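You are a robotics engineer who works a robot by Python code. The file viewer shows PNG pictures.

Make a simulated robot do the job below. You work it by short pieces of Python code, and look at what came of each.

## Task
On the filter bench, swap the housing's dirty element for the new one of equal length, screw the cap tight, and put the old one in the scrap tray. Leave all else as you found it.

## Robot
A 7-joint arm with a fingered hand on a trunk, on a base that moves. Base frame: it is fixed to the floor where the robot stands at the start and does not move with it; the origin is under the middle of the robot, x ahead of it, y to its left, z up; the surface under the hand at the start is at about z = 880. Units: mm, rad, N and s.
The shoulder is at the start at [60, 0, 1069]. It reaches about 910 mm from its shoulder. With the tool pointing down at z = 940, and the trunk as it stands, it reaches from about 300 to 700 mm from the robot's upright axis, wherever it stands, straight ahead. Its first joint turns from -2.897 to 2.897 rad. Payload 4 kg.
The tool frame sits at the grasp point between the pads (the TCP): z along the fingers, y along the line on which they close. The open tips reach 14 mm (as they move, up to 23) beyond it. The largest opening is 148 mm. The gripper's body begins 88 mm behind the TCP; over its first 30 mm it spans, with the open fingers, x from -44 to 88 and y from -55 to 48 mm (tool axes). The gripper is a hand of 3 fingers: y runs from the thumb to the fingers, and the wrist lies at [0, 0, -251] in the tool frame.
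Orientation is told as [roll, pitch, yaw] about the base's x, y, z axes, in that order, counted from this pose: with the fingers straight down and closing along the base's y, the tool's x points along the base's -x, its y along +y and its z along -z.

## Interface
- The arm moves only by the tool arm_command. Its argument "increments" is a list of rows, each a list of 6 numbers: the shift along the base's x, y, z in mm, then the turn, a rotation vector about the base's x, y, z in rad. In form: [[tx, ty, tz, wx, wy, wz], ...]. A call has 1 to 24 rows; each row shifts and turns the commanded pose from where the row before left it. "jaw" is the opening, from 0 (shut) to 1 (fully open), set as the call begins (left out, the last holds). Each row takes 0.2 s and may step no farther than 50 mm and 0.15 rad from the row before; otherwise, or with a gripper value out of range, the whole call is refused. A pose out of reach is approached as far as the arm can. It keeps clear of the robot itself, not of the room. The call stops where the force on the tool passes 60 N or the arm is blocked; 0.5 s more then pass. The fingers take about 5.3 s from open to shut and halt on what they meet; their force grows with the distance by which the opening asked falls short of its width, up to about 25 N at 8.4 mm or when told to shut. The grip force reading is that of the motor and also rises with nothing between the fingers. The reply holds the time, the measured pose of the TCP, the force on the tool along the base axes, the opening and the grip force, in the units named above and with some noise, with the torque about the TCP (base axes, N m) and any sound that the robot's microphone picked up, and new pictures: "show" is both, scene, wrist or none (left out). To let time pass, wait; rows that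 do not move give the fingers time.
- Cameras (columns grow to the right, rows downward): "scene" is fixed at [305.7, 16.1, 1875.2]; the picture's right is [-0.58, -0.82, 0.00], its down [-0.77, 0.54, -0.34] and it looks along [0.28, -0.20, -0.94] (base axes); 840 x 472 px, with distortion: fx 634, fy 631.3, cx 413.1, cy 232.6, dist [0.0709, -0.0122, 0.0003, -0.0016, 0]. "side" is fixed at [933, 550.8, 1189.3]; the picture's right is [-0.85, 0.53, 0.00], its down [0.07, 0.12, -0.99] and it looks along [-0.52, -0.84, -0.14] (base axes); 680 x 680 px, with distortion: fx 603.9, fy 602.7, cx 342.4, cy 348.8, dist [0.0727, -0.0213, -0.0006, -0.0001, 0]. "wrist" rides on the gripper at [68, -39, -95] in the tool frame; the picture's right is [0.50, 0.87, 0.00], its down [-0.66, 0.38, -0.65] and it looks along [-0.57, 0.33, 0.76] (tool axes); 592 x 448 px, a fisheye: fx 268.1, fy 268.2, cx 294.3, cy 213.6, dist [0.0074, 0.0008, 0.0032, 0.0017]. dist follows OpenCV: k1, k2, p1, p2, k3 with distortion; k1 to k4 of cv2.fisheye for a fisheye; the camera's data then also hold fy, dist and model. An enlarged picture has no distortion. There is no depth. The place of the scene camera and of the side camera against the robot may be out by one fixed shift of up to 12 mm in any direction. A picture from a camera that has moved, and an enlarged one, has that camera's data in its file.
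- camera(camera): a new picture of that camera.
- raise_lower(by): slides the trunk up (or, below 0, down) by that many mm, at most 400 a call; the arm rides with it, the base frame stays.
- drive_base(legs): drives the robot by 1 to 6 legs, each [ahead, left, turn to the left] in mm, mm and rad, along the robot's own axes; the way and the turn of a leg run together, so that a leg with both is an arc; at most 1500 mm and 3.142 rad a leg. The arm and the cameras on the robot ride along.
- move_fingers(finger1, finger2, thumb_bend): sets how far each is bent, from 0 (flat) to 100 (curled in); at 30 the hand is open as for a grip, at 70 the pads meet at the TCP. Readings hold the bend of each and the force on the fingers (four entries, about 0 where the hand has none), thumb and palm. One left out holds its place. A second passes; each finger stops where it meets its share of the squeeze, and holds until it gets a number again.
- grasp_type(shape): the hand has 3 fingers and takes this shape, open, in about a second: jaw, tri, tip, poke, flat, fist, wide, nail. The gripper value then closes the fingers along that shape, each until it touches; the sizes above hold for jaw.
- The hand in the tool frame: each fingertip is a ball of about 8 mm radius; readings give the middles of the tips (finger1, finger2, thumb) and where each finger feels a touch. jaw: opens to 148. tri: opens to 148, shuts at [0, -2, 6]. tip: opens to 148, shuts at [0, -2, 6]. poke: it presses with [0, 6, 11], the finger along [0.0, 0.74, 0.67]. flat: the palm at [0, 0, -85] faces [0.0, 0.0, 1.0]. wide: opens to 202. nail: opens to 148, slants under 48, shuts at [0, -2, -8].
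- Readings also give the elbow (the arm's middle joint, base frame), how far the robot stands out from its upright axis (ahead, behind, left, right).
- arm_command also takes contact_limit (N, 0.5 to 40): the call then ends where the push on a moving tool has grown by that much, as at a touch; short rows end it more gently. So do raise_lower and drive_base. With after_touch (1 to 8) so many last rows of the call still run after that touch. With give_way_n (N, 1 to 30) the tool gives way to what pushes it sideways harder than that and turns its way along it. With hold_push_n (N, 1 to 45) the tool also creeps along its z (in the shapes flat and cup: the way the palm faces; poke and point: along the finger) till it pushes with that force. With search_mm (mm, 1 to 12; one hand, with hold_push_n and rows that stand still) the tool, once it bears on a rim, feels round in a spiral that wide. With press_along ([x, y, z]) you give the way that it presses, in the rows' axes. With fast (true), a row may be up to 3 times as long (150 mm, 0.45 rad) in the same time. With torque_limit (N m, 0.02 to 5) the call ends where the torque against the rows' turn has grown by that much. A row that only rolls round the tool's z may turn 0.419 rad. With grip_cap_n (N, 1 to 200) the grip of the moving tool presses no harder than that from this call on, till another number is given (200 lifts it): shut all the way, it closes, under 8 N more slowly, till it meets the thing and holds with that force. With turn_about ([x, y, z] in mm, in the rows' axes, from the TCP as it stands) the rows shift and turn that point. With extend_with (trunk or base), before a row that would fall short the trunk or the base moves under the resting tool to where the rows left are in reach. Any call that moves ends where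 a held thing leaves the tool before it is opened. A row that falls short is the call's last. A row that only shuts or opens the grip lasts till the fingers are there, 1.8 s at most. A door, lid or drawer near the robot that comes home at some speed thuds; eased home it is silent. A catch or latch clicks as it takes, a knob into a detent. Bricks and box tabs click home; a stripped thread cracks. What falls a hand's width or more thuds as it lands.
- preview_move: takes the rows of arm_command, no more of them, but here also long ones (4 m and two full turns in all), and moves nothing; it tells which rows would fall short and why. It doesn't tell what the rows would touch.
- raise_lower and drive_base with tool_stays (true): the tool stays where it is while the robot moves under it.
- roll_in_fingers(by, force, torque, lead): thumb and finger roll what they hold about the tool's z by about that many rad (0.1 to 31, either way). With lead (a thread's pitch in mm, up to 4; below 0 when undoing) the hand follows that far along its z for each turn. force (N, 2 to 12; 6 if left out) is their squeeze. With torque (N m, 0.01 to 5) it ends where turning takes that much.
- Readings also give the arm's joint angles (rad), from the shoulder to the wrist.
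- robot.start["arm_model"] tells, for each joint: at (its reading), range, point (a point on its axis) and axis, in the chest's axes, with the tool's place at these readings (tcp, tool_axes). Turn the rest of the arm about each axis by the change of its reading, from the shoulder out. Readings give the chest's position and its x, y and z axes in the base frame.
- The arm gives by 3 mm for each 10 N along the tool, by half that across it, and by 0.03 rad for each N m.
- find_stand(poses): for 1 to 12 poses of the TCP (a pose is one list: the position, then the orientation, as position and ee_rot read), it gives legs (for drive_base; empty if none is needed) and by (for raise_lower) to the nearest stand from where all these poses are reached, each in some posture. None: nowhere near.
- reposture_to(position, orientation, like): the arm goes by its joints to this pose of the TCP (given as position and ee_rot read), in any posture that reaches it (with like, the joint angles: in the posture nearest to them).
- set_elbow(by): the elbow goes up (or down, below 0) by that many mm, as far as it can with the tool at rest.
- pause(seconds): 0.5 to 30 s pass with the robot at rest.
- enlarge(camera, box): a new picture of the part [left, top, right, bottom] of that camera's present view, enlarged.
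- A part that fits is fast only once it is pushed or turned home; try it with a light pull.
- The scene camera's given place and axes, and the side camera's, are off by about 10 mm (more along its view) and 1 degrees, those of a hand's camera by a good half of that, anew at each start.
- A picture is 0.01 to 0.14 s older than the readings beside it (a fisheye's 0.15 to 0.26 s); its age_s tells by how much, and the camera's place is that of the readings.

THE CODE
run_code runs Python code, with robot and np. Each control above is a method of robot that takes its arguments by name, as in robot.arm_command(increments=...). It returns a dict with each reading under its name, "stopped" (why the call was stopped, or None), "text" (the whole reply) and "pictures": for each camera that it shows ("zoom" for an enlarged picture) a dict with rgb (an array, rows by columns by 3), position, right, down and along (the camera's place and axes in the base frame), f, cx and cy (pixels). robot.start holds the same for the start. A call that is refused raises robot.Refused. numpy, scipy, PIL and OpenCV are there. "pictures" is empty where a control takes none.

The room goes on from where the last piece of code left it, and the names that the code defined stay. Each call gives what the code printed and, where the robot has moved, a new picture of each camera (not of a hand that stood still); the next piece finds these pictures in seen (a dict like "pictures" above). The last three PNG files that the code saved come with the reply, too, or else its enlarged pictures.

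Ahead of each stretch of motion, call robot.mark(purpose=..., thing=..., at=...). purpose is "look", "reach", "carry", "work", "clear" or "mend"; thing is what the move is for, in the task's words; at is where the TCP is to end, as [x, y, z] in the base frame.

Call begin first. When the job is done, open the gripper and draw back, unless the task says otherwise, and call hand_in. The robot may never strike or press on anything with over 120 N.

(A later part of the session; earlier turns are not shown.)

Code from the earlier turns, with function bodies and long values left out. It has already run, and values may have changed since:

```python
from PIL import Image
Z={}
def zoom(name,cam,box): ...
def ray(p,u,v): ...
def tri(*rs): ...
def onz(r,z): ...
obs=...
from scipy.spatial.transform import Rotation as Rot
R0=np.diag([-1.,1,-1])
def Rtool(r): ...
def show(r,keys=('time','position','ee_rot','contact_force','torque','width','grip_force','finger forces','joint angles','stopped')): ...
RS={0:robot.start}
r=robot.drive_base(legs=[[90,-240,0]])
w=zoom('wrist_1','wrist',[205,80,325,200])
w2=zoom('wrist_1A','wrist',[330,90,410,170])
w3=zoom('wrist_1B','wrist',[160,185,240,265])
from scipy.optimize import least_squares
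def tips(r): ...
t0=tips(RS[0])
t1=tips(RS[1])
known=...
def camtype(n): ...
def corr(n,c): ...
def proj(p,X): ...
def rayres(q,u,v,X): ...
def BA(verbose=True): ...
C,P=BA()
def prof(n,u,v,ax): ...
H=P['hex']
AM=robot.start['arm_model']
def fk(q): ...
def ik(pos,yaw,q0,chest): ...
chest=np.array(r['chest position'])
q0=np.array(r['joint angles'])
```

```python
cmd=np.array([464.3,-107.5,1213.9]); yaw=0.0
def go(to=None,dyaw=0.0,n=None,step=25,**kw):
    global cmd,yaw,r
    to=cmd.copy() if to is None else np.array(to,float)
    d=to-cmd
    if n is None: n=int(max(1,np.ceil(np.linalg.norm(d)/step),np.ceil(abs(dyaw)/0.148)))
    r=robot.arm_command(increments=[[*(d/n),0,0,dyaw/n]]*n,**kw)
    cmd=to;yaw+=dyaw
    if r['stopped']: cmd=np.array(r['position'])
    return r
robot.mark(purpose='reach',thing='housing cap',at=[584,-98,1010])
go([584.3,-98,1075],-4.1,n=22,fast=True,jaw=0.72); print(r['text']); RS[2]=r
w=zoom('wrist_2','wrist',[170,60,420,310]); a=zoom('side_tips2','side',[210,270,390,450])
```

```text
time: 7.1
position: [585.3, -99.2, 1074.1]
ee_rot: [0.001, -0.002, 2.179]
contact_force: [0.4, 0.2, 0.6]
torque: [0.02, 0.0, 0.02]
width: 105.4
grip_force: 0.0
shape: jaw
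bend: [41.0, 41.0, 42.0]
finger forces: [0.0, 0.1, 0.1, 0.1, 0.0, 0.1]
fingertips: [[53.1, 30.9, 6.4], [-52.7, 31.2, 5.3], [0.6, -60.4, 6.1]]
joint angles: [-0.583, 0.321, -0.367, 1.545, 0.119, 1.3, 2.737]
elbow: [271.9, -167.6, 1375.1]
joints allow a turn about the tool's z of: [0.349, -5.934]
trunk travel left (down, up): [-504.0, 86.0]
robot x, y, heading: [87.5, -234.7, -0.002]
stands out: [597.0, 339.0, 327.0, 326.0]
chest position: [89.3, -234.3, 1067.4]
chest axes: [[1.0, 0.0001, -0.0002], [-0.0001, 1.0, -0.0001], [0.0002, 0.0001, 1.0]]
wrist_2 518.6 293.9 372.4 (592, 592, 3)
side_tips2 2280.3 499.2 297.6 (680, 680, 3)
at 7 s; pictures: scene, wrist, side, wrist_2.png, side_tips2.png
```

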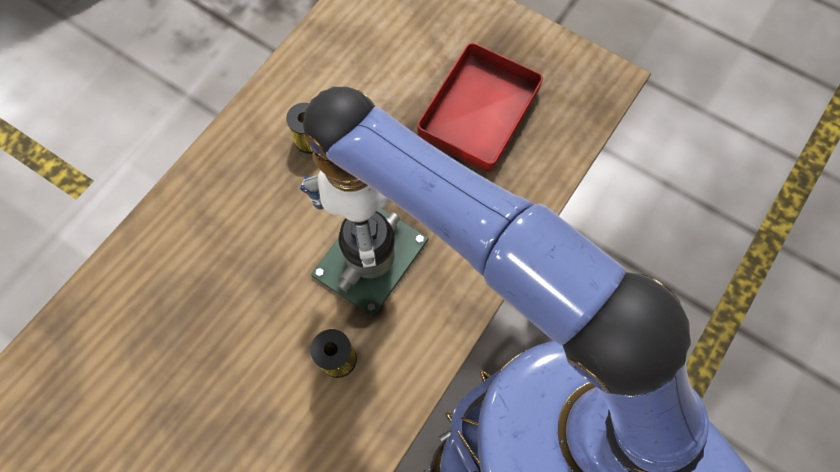

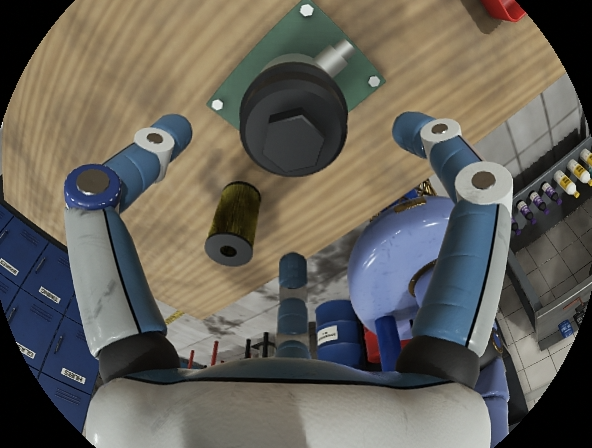

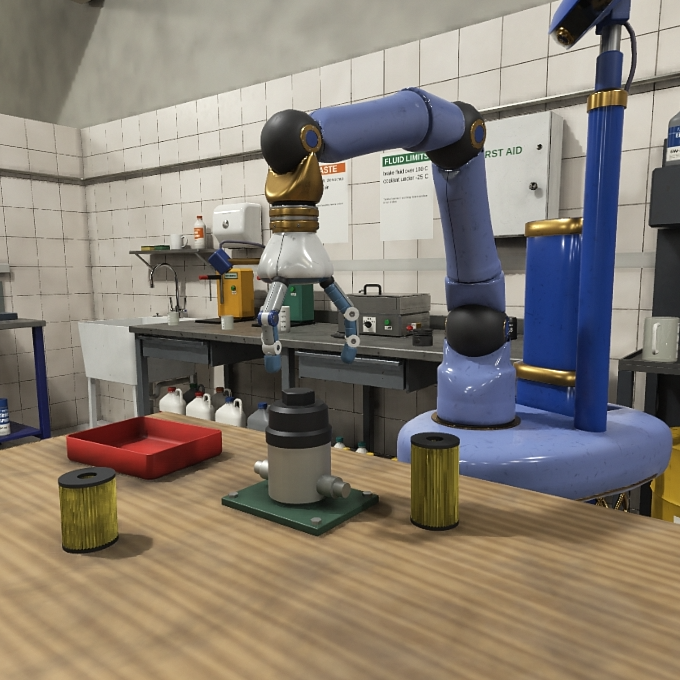

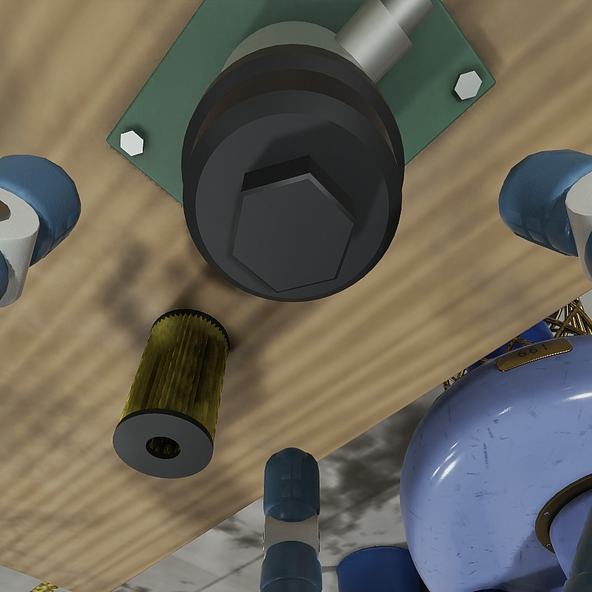

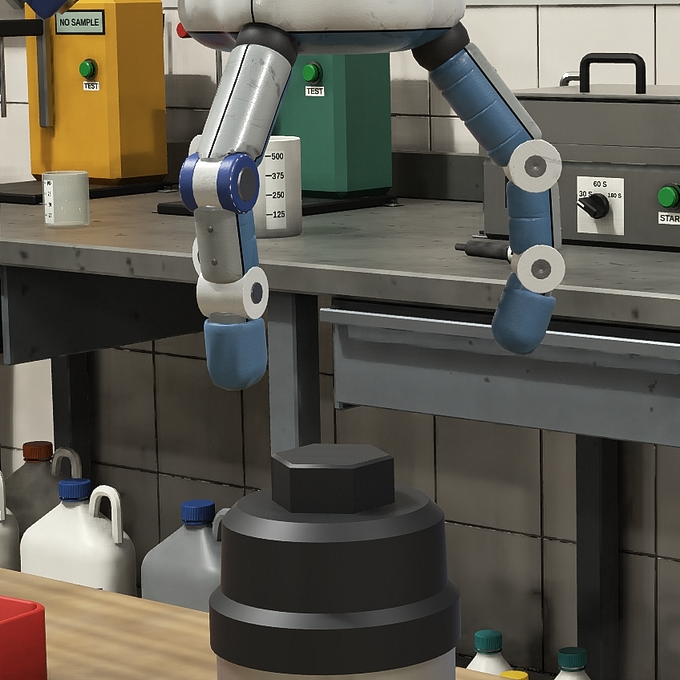

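```python
obs['hex']+=[('wrist_2',293,237)];obs['b++']+=[('wrist_2',132,143)];obs['b--']+=[('wrist_2',468,85)];obs['A']+=[('wrist_2',163,447.5)]
t2=tips(RS[2]);print(t2)
known+=[('side_tips2',236,364,t2[2]),('side_tips2',517,329,t2[1])]
C,P=BA()
print(Z['wrist_2']['position'], np.array(r['position'])+Rtool(r)@[68,-39,-95])
for i in range(4):
    q=robot.camera(camera='wrist'); print({k:v for k,v in q.items() if k!='pictures'},q['pictures']['wrist']['position'])
```

```text
[[ 590.3 -160.4 1067.6]
 [ 529.6  -73.8 1068.9]
 [ 635.2  -65.2 1067.9]]
cost 12.485458106315892 143 1.8378116425776527
scene [  0.9  10.7 -11.3] [-0.45, 0.12, 0.19]
side [ 6.3  9.7 -7.3] [0.21, 0.17, 0.74]
wrist [ 0.9  7.4 -2. ] [-0.09, -0.29, 0.11]
hex [ 585.6  -99.1 1028.2] [0.5 0.4 0.8]
A [477.1  34.6 980.3] [0.5 0.5 0.8]
B [ 827.9 -136.1  956.6] [0.9 0.9 1.2]
b++ [609.3 -16.7 894.6] [0.5 0.5 1. ]
b+- [ 657.7 -145.8  894.7] [0.6 0.6 1. ]
b-+ [513.7 -52.5 894.7] [0.5 0.5 1. ]
b-- [ 562.3 -181.5  894.8] [0.6 0.6 1. ]
[ 656.  -132.9 1170.5] [ 656.3 -132.8 1168.9]
{'stopped': None, 'text': 'taken', 'taken': ''} [ 656.  -132.9 1170.5]
{'stopped': None, 'text': 'taken', 'taken': ''} [ 656.  -132.9 1170.5]
{'stopped': None, 'text': 'taken', 'taken': ''} [ 656.  -132.9 1170.5]
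{'stopped': None, 'text': 'taken', 'taken': ''} [ 656.  -132.9 1170.5]
at 7 s; pictures: none, as the robot has not moved
```

```python
cmd=np.array([585.3,-99.1,1074.7])
go([585.6,-99.1,1001.5],n=5,jaw=0.62); show(r)
go(n=5,jaw=0.0); print(r['text'])
a=zoom('side_g','side',[210,320,390,500])
```

```text
{'time': 8.6, 'position': [584.4, -98.8, 1001.2], 'ee_rot': [0.002, -0.002, 2.184], 'contact_force': [0.5, 0.7, -0.3], 'torque': [0.01, -0.01, 0.0], 'width': 91.1, 'grip_force': 0.0, 'finger forces': [0.0, 0.1, 0.0, 0.1, 0.0, 0.0], 'joint angles': [-0.611, 0.387, -0.401, 1.689, 0.168, 1.1, 2.69], 'stopped': None}
time: 10.7
position: [584.6, -98.7, 1001.1]
ee_rot: [0.0, -0.002, 2.184]
contact_force: [0.9, 1.1, 0.1]
mean force: [0.43, 0.0, -0.01]
torque: [0.0, -0.02, 0.03]
width: 67.9
grip_force: 24.4
shape: jaw
bend: [52.0, 52.0, 52.0]
finger forces: [22.4, 21.8, 0.1, 0.0, 23.4, 0.0]
fingertips: [[36.1, 22.3, 5.7], [-36.7, 20.6, 5.4], [-0.6, -41.1, 4.9]]
touch: [[32.1, 19.4, 6.2], [-32.5, 18.3, 5.2], [-0.7, -36.0, 5.8]]
joint angles: [-0.611, 0.387, -0.401, 1.689, 0.168, 1.098, 2.69]
elbow: [287.9, -153.2, 1368.9]
joints allow a turn about the tool's z of: [0.349, -6.283]
trunk travel left (down, up): [-504.0, 86.0]
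robot x, y, heading: [87.5, -234.7, -0.002]
stands out: [598.0, 339.0, 327.0, 326.0]
chest position: [89.3, -234.2, 1067.0]
chest axes: [[1.0, 0.0001, -0.0002], [-0.0001, 1.0, -0.0002], [0.0002, 0.0002, 1.0]]
side_g 2284.4 499.5 109.1 (680, 680, 3)
at 11 s; pictures: scene, wrist, side, side_g.png
```

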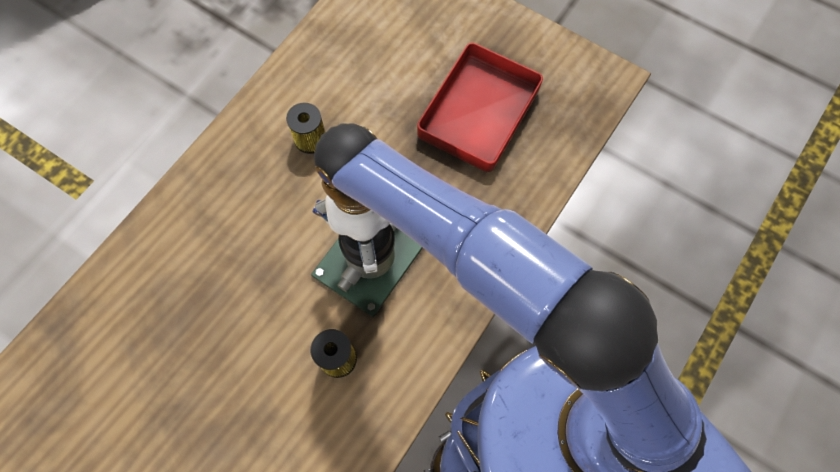

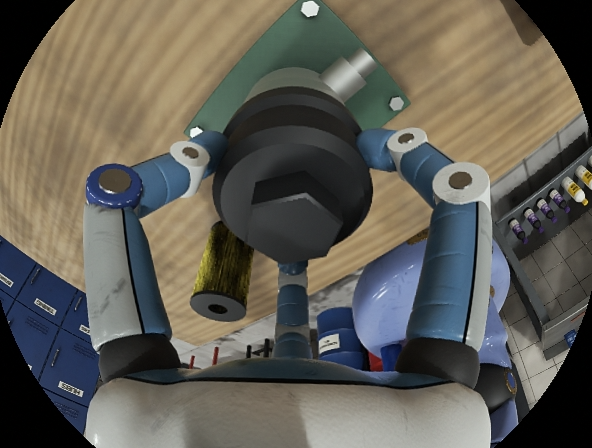

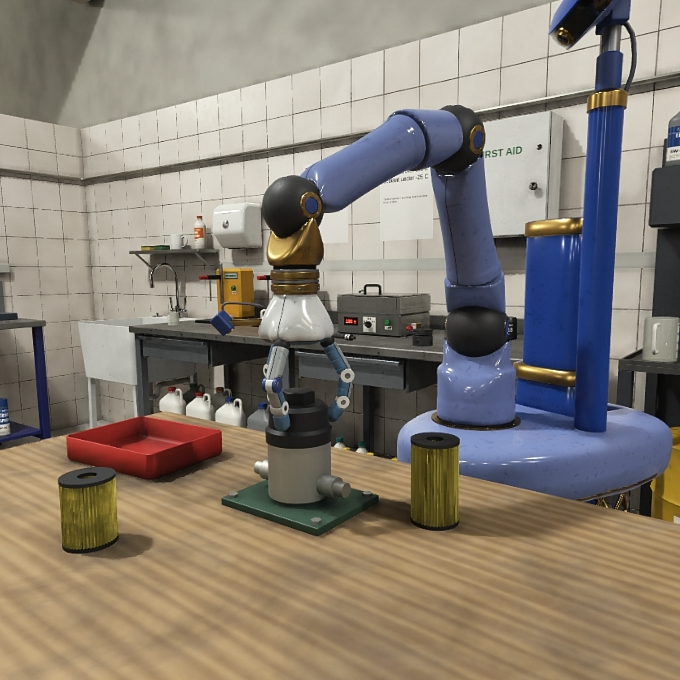

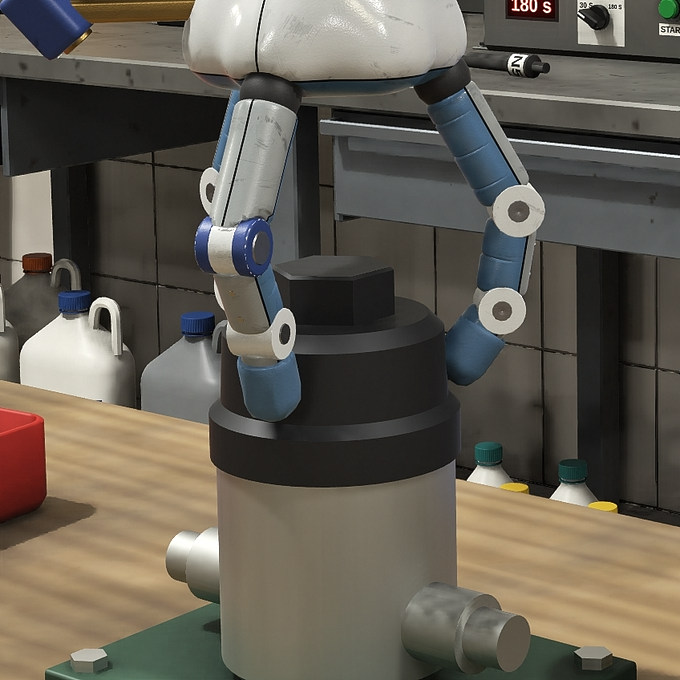

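```python
RS['grip']=r
g0=zoom('wrist_g0','wrist',[200,90,390,280])
robot.mark(purpose='work',thing='housing cap',at=[585,-99,1005])
go(cmd+[0,0,0.5],1.0,n=10); show(r)
g1=zoom('wrist_g1','wrist',[200,90,390,280])
a=zoom('side_g1','side',[210,320,390,500])
Image.fromarray(np.hstack([g0['rgb'],g1['rgb']])).save('m1.png')
```

```text
wrist_g0 741.4 293.5 390.7 (592, 592, 3)
{'time': 13.0, 'position': [586.1, -98.4, 1001.3], 'ee_rot': [0.002, -0.001, -3.106], 'contact_force': [-1.3, -1.2, 0.0], 'torque': [0.0, 0.0, -0.04], 'width': 67.8, 'grip_force': 24.8, 'finger forces': [24.1, 22.6, 0.0, 0.0, 23.6, 0.1], 'joint angles': [-0.475, 0.37, -0.22, 1.689, 0.087, 1.094, 1.761], 'stopped': None}
wrist_g1 741.4 293.5 390.7 (592, 592, 3)
side_g1 2284.4 499.5 109.1 (680, 680, 3)
at 13 s; pictures: scene, wrist, side, wrist_g1.png, side_g1.png, m1.png
```

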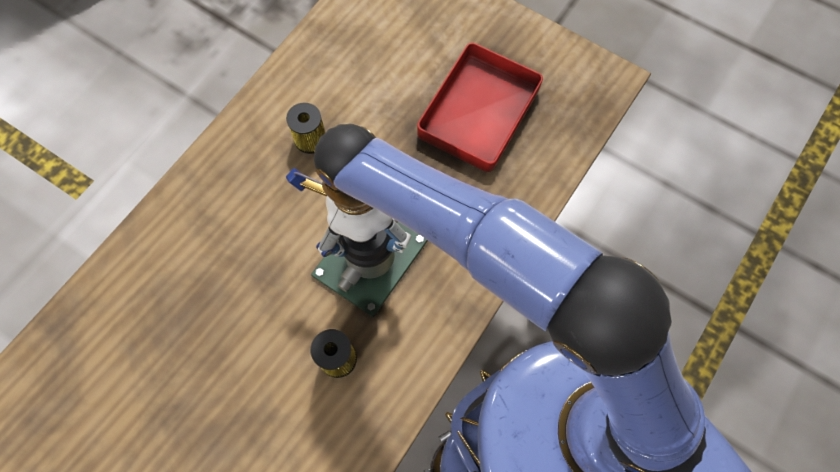

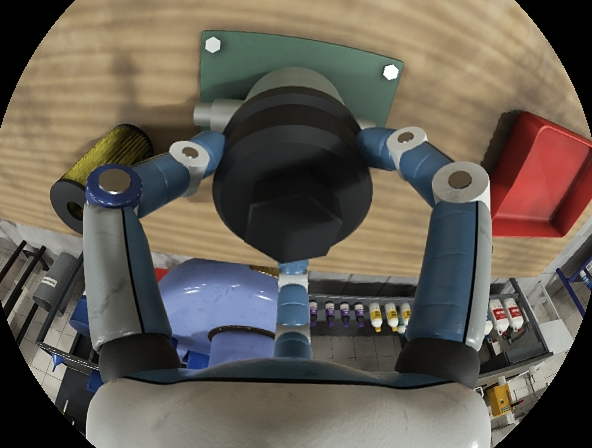

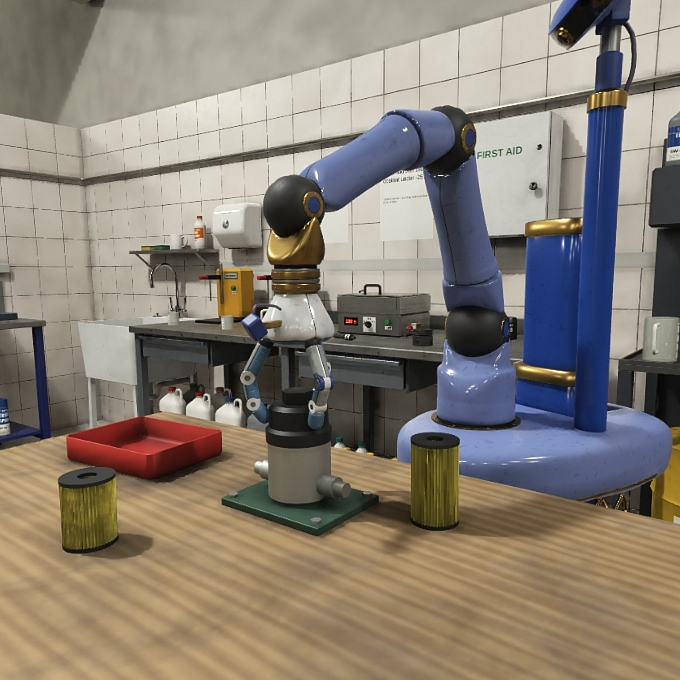

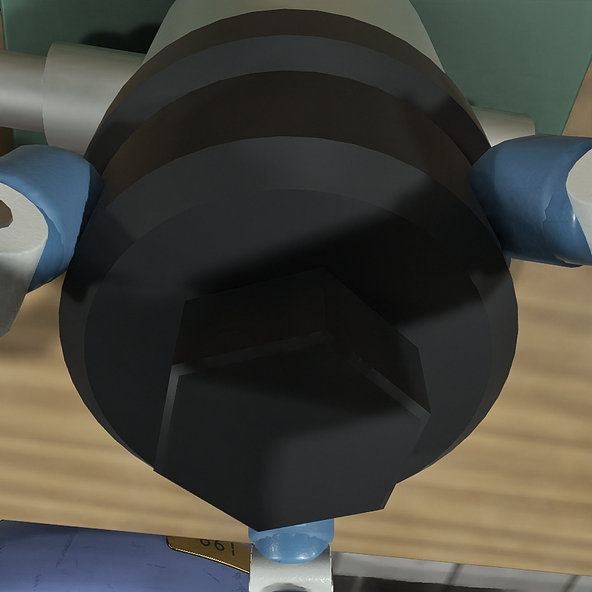

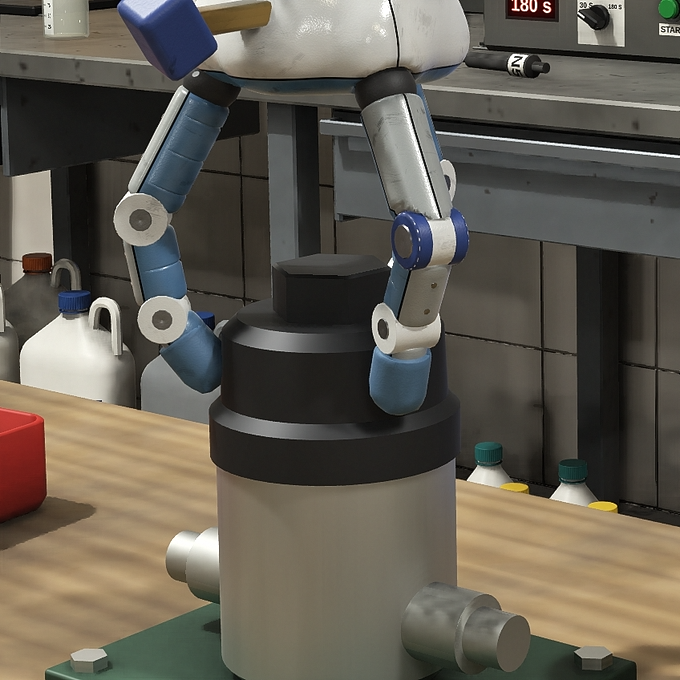

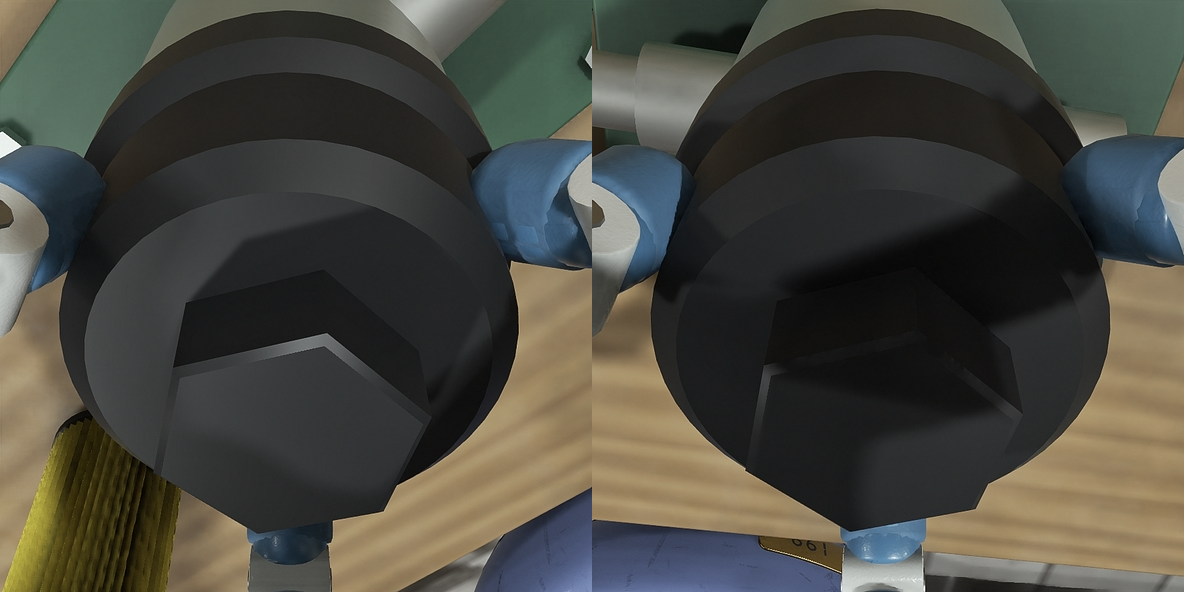

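```python
def ringz(name='side_t'):
    p=robot.enlarge(camera='side',box=[240,375,360,495])['pictures']['zoom'];Z[name]=p
    Image.fromarray(p['rgb']).save(name+'.png')
    q=corr(name,C); H=P['hex']; d=q['position'][:2]-H[:2]; d/=np.linalg.norm(d)
    zs=np.arange(950,1000,0.05); X=np.c_[np.tile(H[:2]+41.9*d,(len(zs),1)),zs]
    uv=proj(q,X); from scipy.ndimage import map_coordinates
    g=p['rgb'].astype(float).mean(2); val=np.mean([map_coordinates(g,[uv[:,1],uv[:,0]+k],order=1) for k in range(-6,7)],0)
    gr=val[10:]-val[:-10]; i=np.argmin(gr); return round(zs[i+5],2)
print(ringz())
go(cmd+[0,0,2.3],2.5,n=17); show(r); print(ringz())
```

```text
966.25
{'time': 17.0, 'position': [584.5, -99.4, 1002.2], 'ee_rot': [0.001, -0.003, -0.598], 'contact_force': [-2.2, -1.8, -2.0], 'torque': [-0.02, -0.01, -0.03], 'width': 67.6, 'grip_force': 25.0, 'finger forces': [22.8, 21.1, 0.0, 0.0, 24.6, 0.1], 'joint angles': [-0.127, 0.365, 0.216, 1.691, -0.087, 1.093, -0.6], 'stopped': None}
966.25
at 17 s; pictures: scene, wrist, side, side_t.png
```

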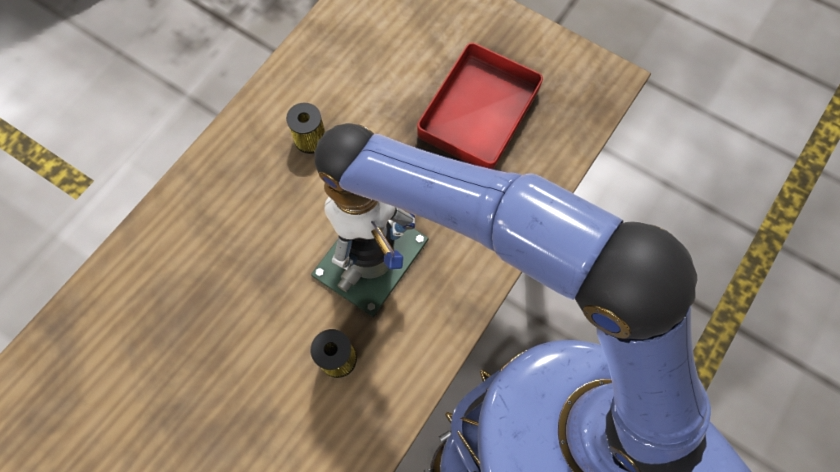

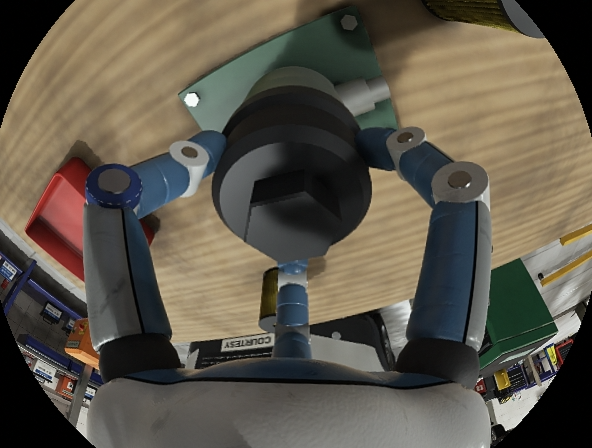

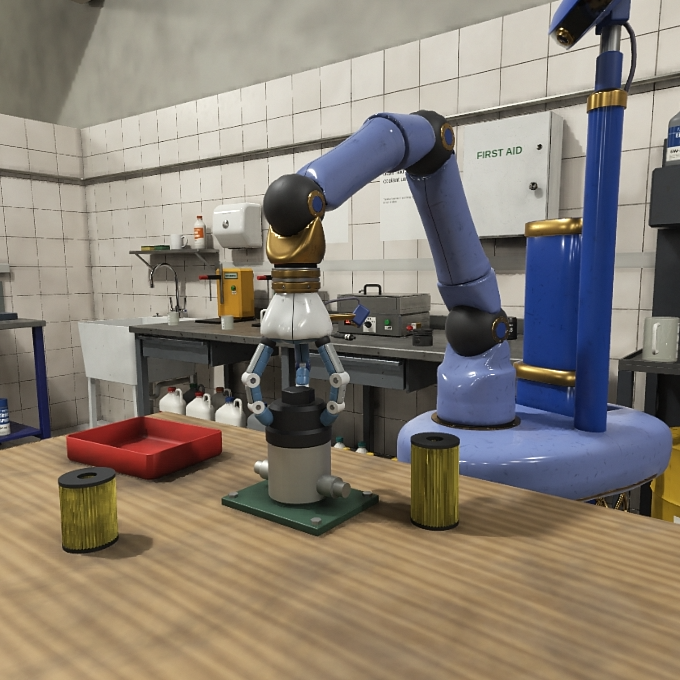

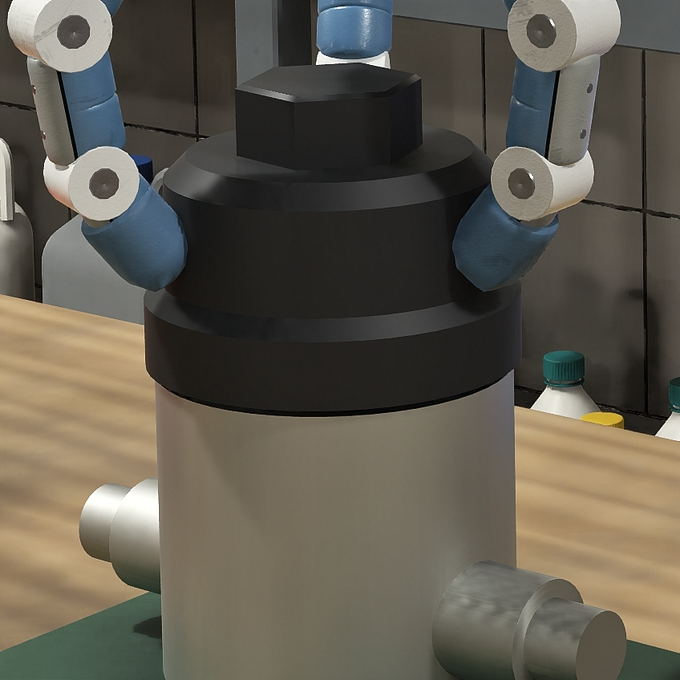

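```python
print(r['text'])
go(cmd+[-0.3,-0.2,1.9],2.25,n=16); print(r['text']); print(ringz(),cmd)
```

```text
time: 17.0
position: [584.5, -99.4, 1002.2]
ee_rot: [0.001, -0.003, -0.598]
contact_force: [-2.2, -1.8, -2.0]
torque: [-0.02, -0.01, -0.03]
width: 67.6
grip_force: 25.0
shape: jaw
bend: [52.0, 52.0, 51.0]
finger forces: [22.8, 21.1, 0.0, 0.0, 24.6, 0.1]
fingertips: [[36.3, 19.5, 5.6], [-36.7, 20.6, 5.4], [-0.6, -41.1, 4.9]]
touch: [[31.7, 17.5, 5.7], [-31.6, 17.9, 5.8], [-0.3, -36.6, 6.1]]
joint angles: [-0.127, 0.365, 0.216, 1.691, -0.087, 1.093, -0.6]
elbow: [299.7, -205.5, 1372.2]
joints allow a turn about the tool's z of: [3.84, -3.142]
trunk travel left (down, up): [-504.0, 86.0]
robot x, y, heading: [87.5, -234.7, -0.002]
stands out: [572.0, 339.0, 327.0, 326.0]
chest position: [89.2, -234.5, 1067.0]
chest axes: [[1.0, 0.0, -0.0001], [0.0, 1.0, 0.0], [0.0001, 0.0, 1.0]]
time: 20.6
position: [584.4, -99.0, 1003.9]
ee_rot: [0.003, 0.001, 1.654]
contact_force: [-1.4, -1.0, -7.5]
torque: [0.01, -0.01, -0.03]
width: 67.5
grip_force: 24.9
shape: jaw
bend: [52.0, 52.0, 51.0]
finger forces: [22.6, 23.0, 0.0, 0.1, 22.4, 0.0]
fingertips: [[36.0, 21.8, 6.4], [-36.7, 20.6, 5.4], [-0.6, -41.1, 4.9]]
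touch: [[31.9, 17.2, 6.3], [-32.6, 18.4, 6.2], [-0.1, -36.8, 5.9]]
joint angles: [0.194, 0.424, 0.641, 1.684, -0.276, 1.129, -2.7]
elbow: [314.3, -243.1, 1361.5]
joints allow a turn about the tool's z of: [6.109, -0.873]
trunk travel left (down, up): [-504.0, 86.0]
robot x, y, heading: [87.5, -234.7, -0.002]
stands out: [575.0, 339.0, 327.0, 326.0]
chest position: [89.4, -234.2, 1067.0]
chest axes: [[1.0, 0.0001, -0.0003], [-0.0001, 1.0, -0.0002], [0.0003, 0.0002, 1.0]]
966.25 [ 585.3  -99.3 1006.2]
at 21 s; pictures: scene, wrist, side, side_t.png
```

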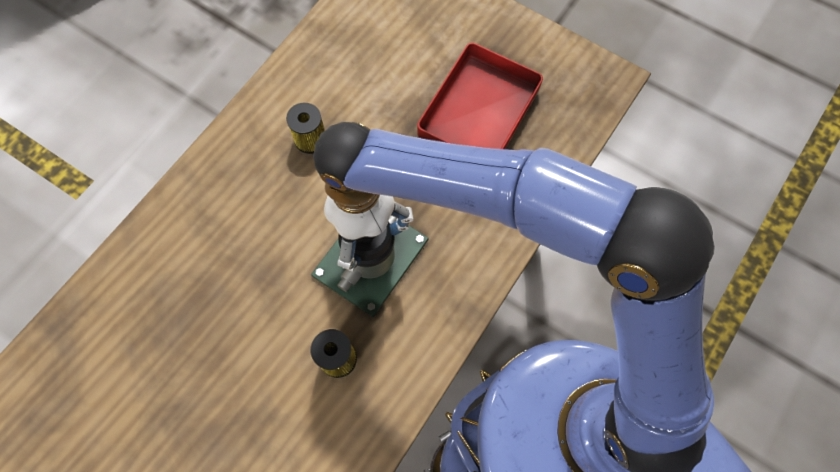

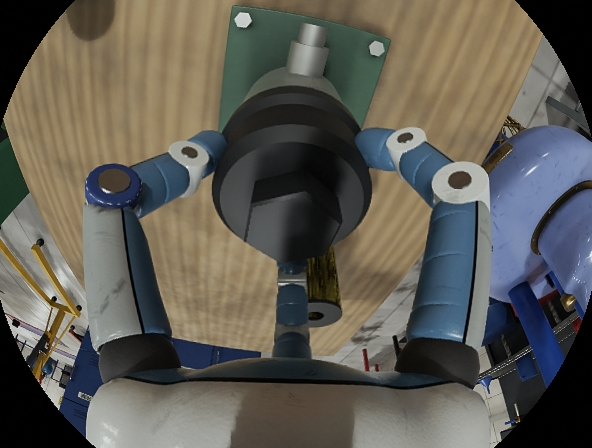

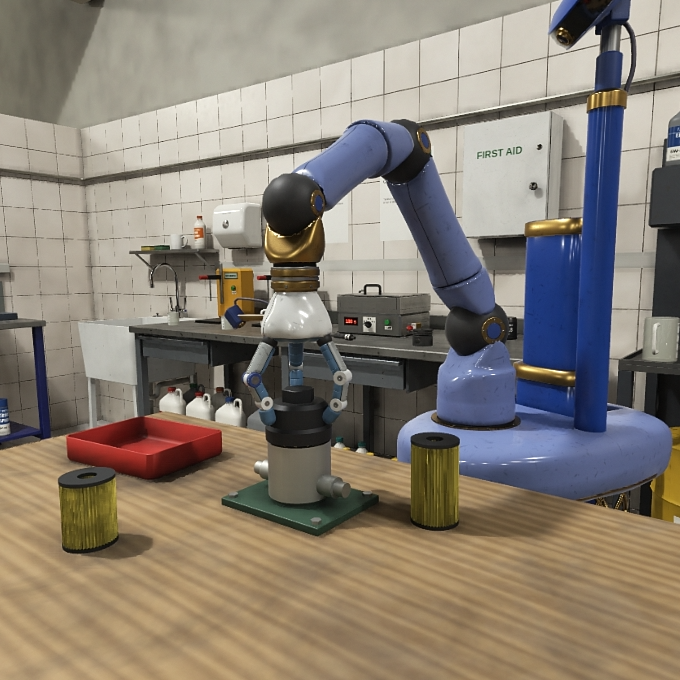

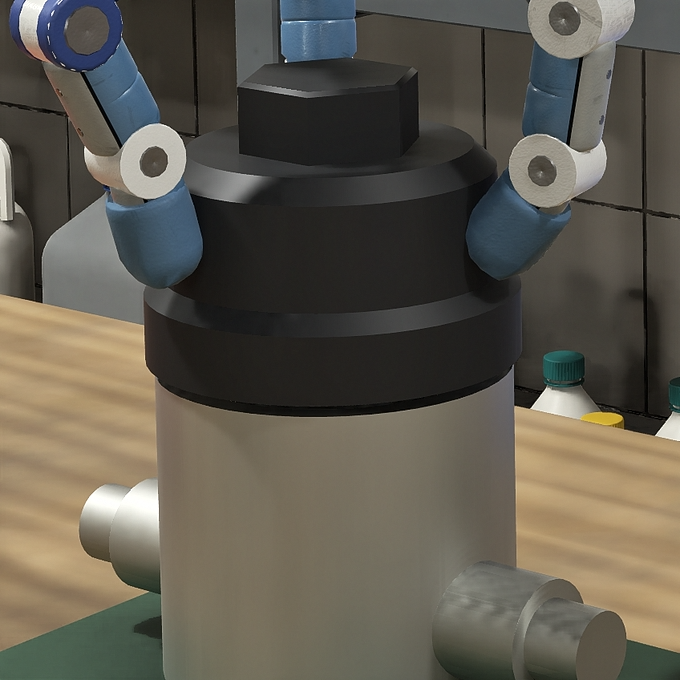

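```python
go(cmd+[0,0,0.2],0.78,n=6); print(r['text']); print(ringz(),cmd,yaw)
```

```text
time: 22.2
position: [584.4, -98.9, 1004.2]
ee_rot: [0.0, 0.001, 2.431]
contact_force: [-1.0, -0.9, -5.5]
torque: [-0.02, 0.02, -0.03]
width: 67.5
grip_force: 25.2
shape: jaw
bend: [52.0, 52.0, 51.0]
finger forces: [22.3, 22.9, 0.0, 0.1, 22.8, 0.1]
fingertips: [[36.0, 21.8, 6.4], [-36.7, 20.6, 5.4], [-0.6, -41.1, 4.9]]
touch: [[32.3, 18.2, 5.9], [-32.3, 18.4, 5.5], [-0.4, -36.8, 5.9]]
joint angles: [0.609, 0.887, 1.478, 1.686, -0.895, 1.428, -3.005]
elbow: [380.7, -353.2, 1283.1]
joints allow a turn about the tool's z of: [6.283, -0.175]
trunk travel left (down, up): [-504.0, 86.0]
robot x, y, heading: [87.4, -234.6, -0.002]
stands out: [605.0, 339.0, 327.0, 326.0]
chest position: [89.3, -234.0, 1067.8]
chest axes: [[1.0, 0.0002, -0.0003], [-0.0002, 1.0, -0.0003], [0.0003, 0.0003, 1.0]]
966.25 [ 585.3  -99.3 1006.4] 2.4300000000000006
at 22 s; pictures: scene, wrist, side, side_t.png
```

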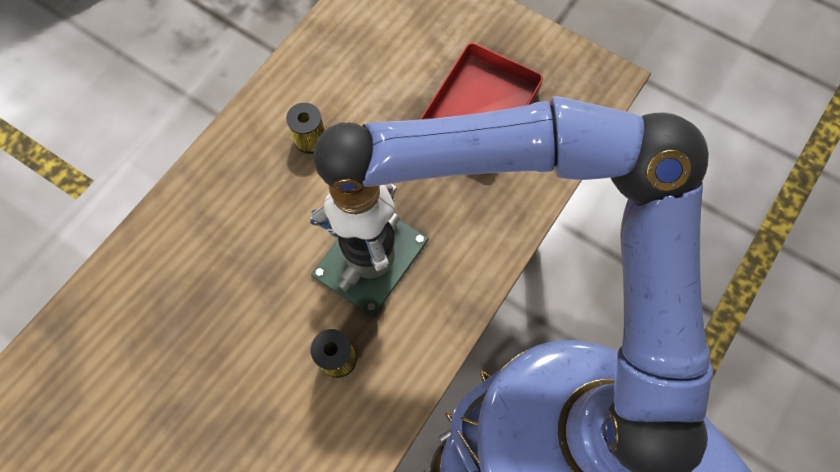

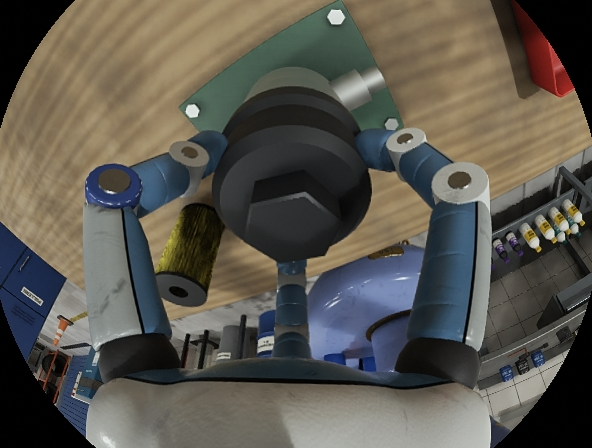

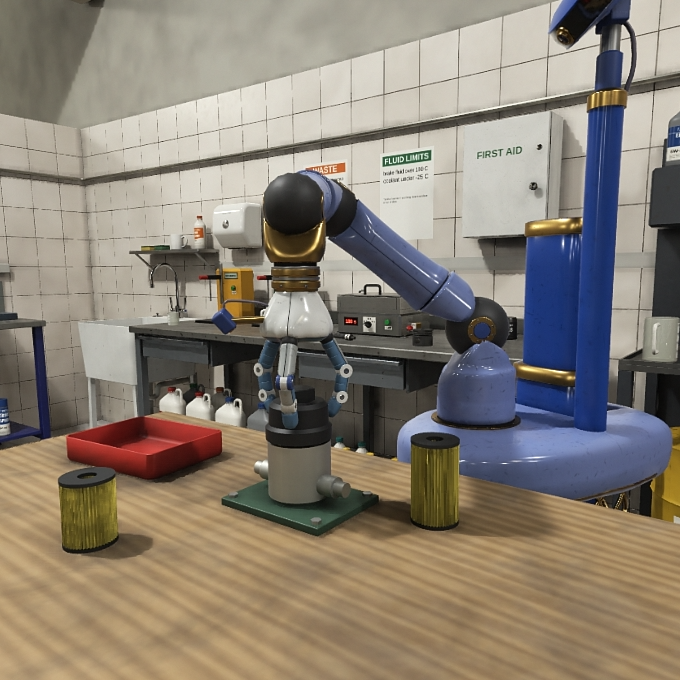

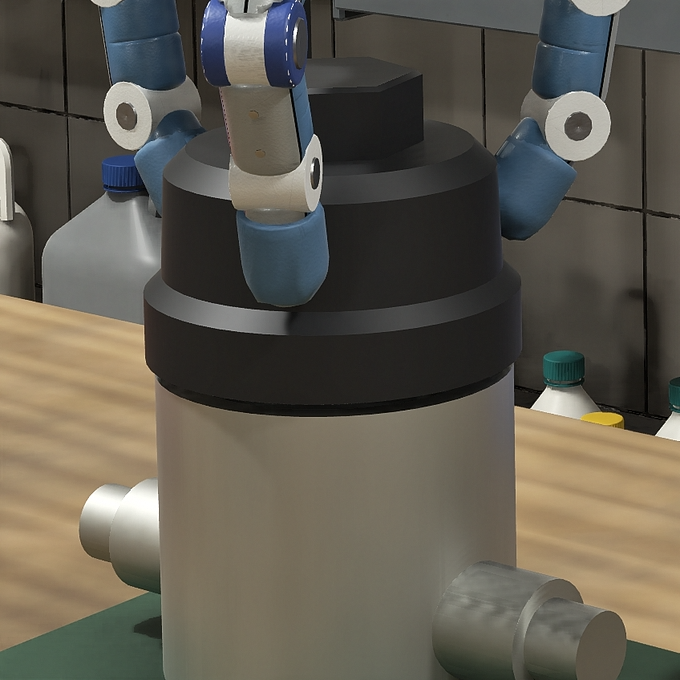

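```python
turned=6.53
go([585.2,-99.3,1004.6],n=4,jaw=0.62); show(r)
assert r['width']>84
go(None,-6.28,n=16); show(r)
go(n=5,jaw=0.0); print(r['text'])
```

```text
{'time': 24.8, 'position': [584.8, -99.9, 1005.2], 'ee_rot': [0.002, 0.002, 2.432], 'contact_force': [0.3, -0.9, -0.4], 'torque': [0.01, 0.0, -0.02], 'width': 91.4, 'grip_force': 0.0, 'finger forces': [0.0, 0.0, 0.1, 0.1, 0.1, 0.0], 'joint angles': [0.607, 0.885, 1.478, 1.684, -0.894, 1.429, -3.011], 'stopped': None}
{'time': 28.4, 'position': [587.1, -99.8, 1003.8], 'ee_rot': [0.004, -0.004, 2.431], 'contact_force': [0.6, 0.2, -0.9], 'torque': [-0.02, -0.01, 0.0], 'width': 91.4, 'grip_force': 0.1, 'finger forces': [0.1, 0.0, 0.1, 0.1, 0.0, 0.0], 'joint angles': [-0.131, 0.374, 0.211, 1.679, -0.082, 1.103, 2.648], 'stopped': None}
time: 30.6
position: [587.1, -99.7, 1003.6]
ee_rot: [0.004, -0.003, 2.437]
contact_force: [-0.2, 0.9, 0.1]
mean force: [0.25, 0.22, -0.12]
torque: [-0.02, 0.02, -0.01]
width: 67.7
grip_force: 25.1
shape: jaw
bend: [52.0, 51.0, 52.0]
finger forces: [21.0, 21.3, 0.0, 0.1, 22.2, 0.1]
fingertips: [[35.8, 21.7, 5.6], [-37.0, 22.0, 6.3], [-0.7, -39.5, 4.9]]
touch: [[32.4, 18.9, 6.3], [-33.1, 18.7, 5.9], [0.6, -36.1, 6.1]]
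joint angles: [-0.131, 0.374, 0.213, 1.679, -0.084, 1.101, 2.642]
elbow: [301.2, -204.2, 1371.7]
joints allow a turn about the tool's z of: [0.349, -6.283]
trunk travel left (down, up): [-504.0, 86.0]
robot x, y, heading: [87.5, -234.7, -0.002]
stands out: [606.0, 339.0, 327.0, 326.0]
chest position: [87.6, -234.0, 1069.2]
chest axes: [[1.0, 0.0001, -0.0002], [-0.0001, 1.0, -0.0002], [0.0002, 0.0002, 1.0]]
at 31 s; pictures: scene, wrist, side
```

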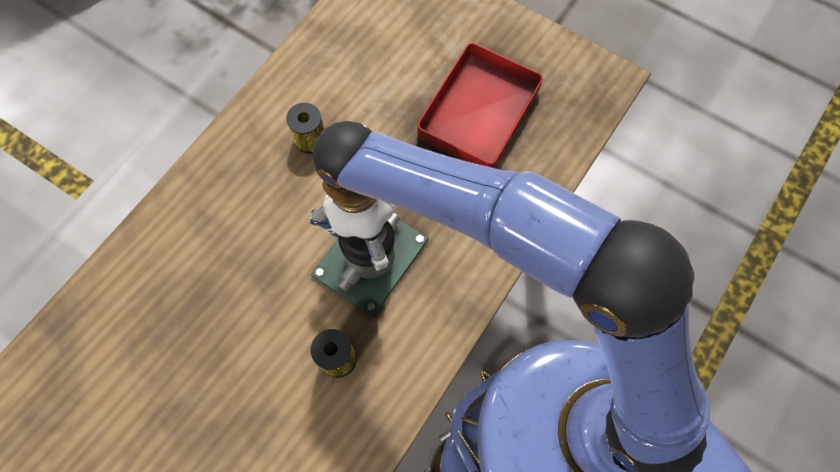

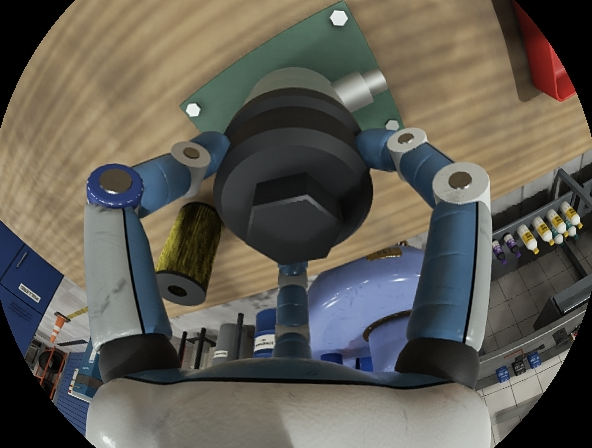

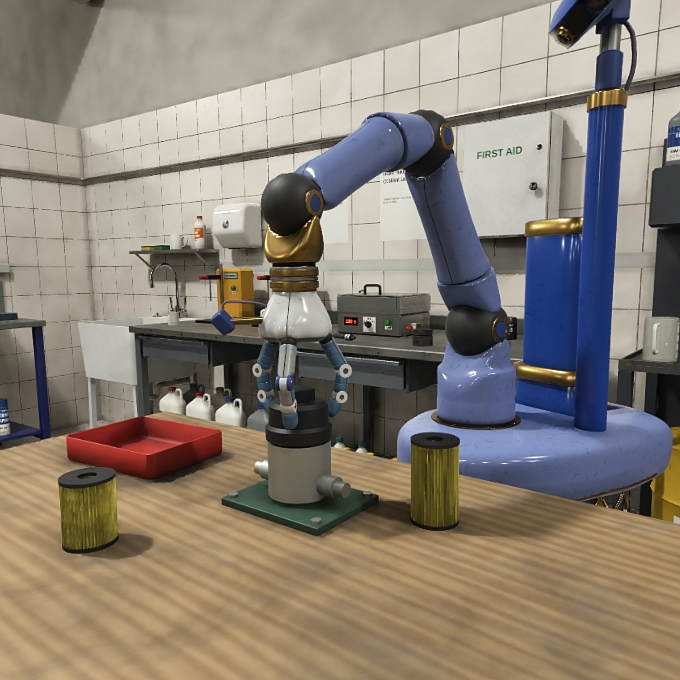

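```python
for i in range(4):
    a=1.5
    go(cmd+[0,0,a*3/6.283+(2.4 if i==0 else 0)],a,n=11); turned+=a; show(r,('position','contact_force','torque','width','joint angles','stopped')); print(turned,cmd,[l for l in r['text'].split('\n') if 'sound' in l or 'heard' in l])
    if r['stopped'] or r['contact_force'][2]>-3.0: break
ringz()
```

```text
{'position': [585.5, -98.7, 1005.1], 'contact_force': [-0.9, 3.7, -5.2], 'torque': [-0.06, -0.02, -0.02], 'width': 67.6, 'joint angles': [0.051, 0.389, 0.449, 1.684, -0.183, 1.112, 1.227], 'stopped': None}
8.030000000000001 [ 585.2  -99.3 1007.7] []
{'position': [585.1, -99.1, 1006.4], 'contact_force': [-2.1, -1.0, -5.5], 'torque': [-0.02, -0.05, -0.02], 'width': 67.2, 'joint angles': [0.295, 0.457, 0.785, 1.688, -0.353, 1.145, -0.136], 'stopped': None}
9.530000000000001 [ 585.2  -99.3 1008.4] []
{'position': [585.5, -100.2, 1007.8], 'contact_force': [-5.7, -1.0, -11.3], 'torque': [0.07, -0.03, -0.03], 'width': 67.2, 'joint angles': [0.492, 0.599, 1.114, 1.679, -0.562, 1.23, -1.471], 'stopped': None}
11.030000000000001 [ 585.2  -99.3 1009.1] []
{'position': [586.2, -98.9, 1007.9], 'contact_force': [-3.2, -0.4, -11.2], 'torque': [0.03, 0.16, -0.03], 'width': 67.2, 'joint angles': [0.6, 0.834, 1.429, 1.677, -0.84, 1.398, -2.765], 'stopped': None}
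12.530000000000001 [ 585.2  -99.3 1009.9] []
at 41 s; pictures: scene, wrist, side, side_t.png
```

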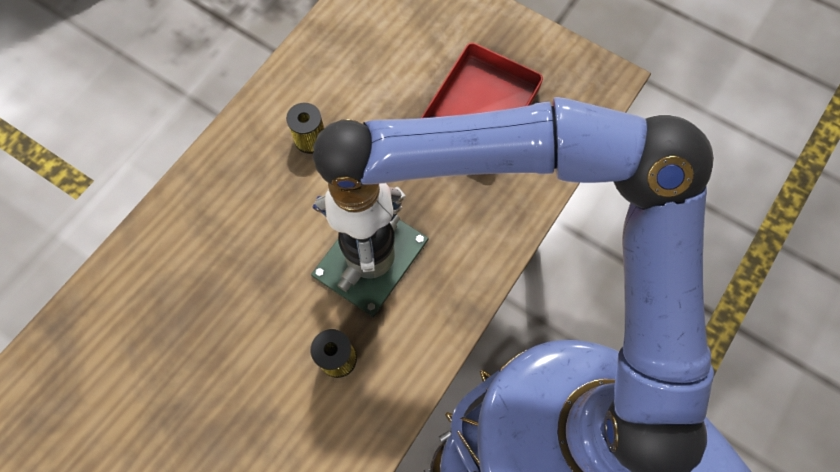

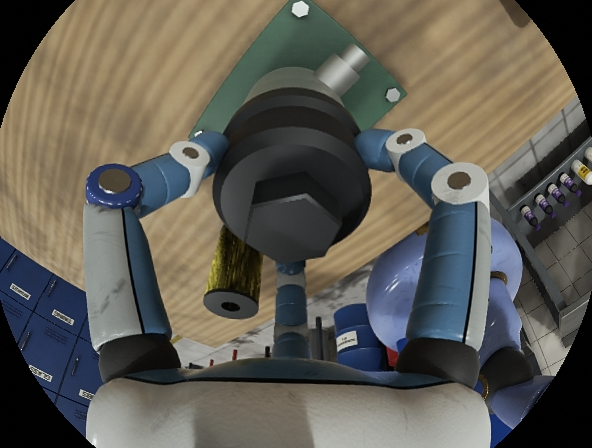

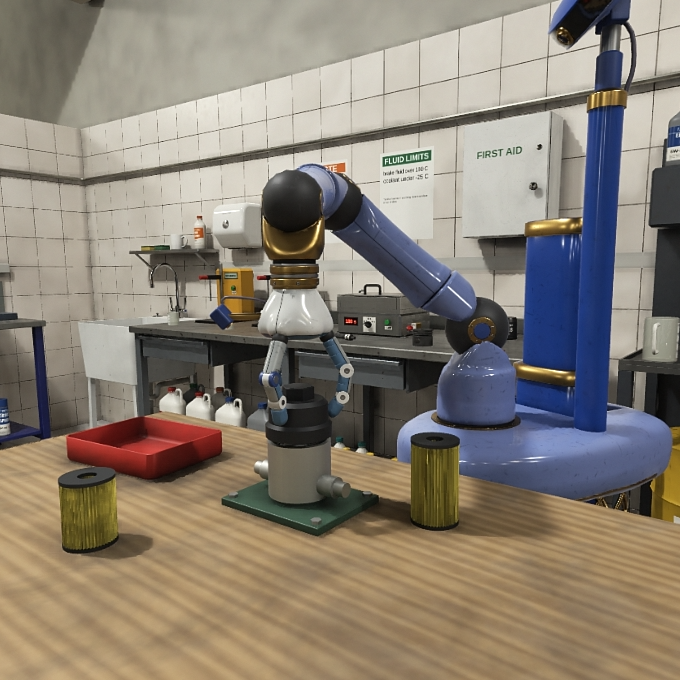

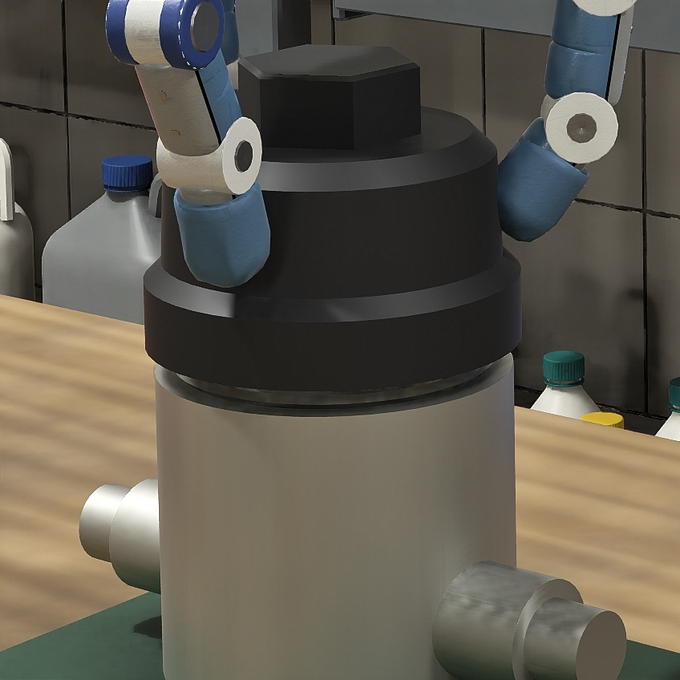

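```python
print([l for l in r['text'].split('\n') if 'allow' in l])
go(cmd+[0,0,-0.8],0.3,n=3); turned+=0.3; print(r['text'],turned,cmd); ringz()
```

```text
["joints allow a turn about the tool's z of: [6.283, -0.349]"]
time: 42.0
position: [586.2, -98.5, 1007.9]
ee_rot: [0.005, 0.001, 2.451]
contact_force: [-1.8, -0.3, -10.3]
torque: [0.0, 0.14, -0.07]
width: 67.2
grip_force: 25.1
shape: jaw
bend: [52.0, 51.0, 52.0]
finger forces: [20.4, 23.5, 0.1, 0.0, 22.6, 0.1]
fingertips: [[35.5, 21.2, 5.2], [-37.4, 19.4, 5.7], [0.3, -40.3, 5.3]]
touch: [[31.8, 18.0, 6.1], [-33.0, 18.3, 6.0], [-0.3, -36.2, 5.8]]
joint angles: [0.609, 0.908, 1.506, 1.676, -0.915, 1.459, -3.018]
elbow: [389.9, -355.8, 1275.0]
joints allow a turn about the tool's z of: [6.283, -0.175]
trunk travel left (down, up): [-504.0, 86.0]
robot x, y, heading: [87.5, -234.7, -0.002]
stands out: [606.0, 339.0, 327.0, 326.0]
chest position: [89.1, -233.3, 1069.6]
chest axes: [[1.0, 0.0002, -0.0005], [-0.0002, 1.0, 0.0], [0.0005, 0.0, 1.0]] 12.830000000000002 [ 585.2  -99.3 1009.1]
at 42 s; pictures: scene, wrist, side, side_t.png
```

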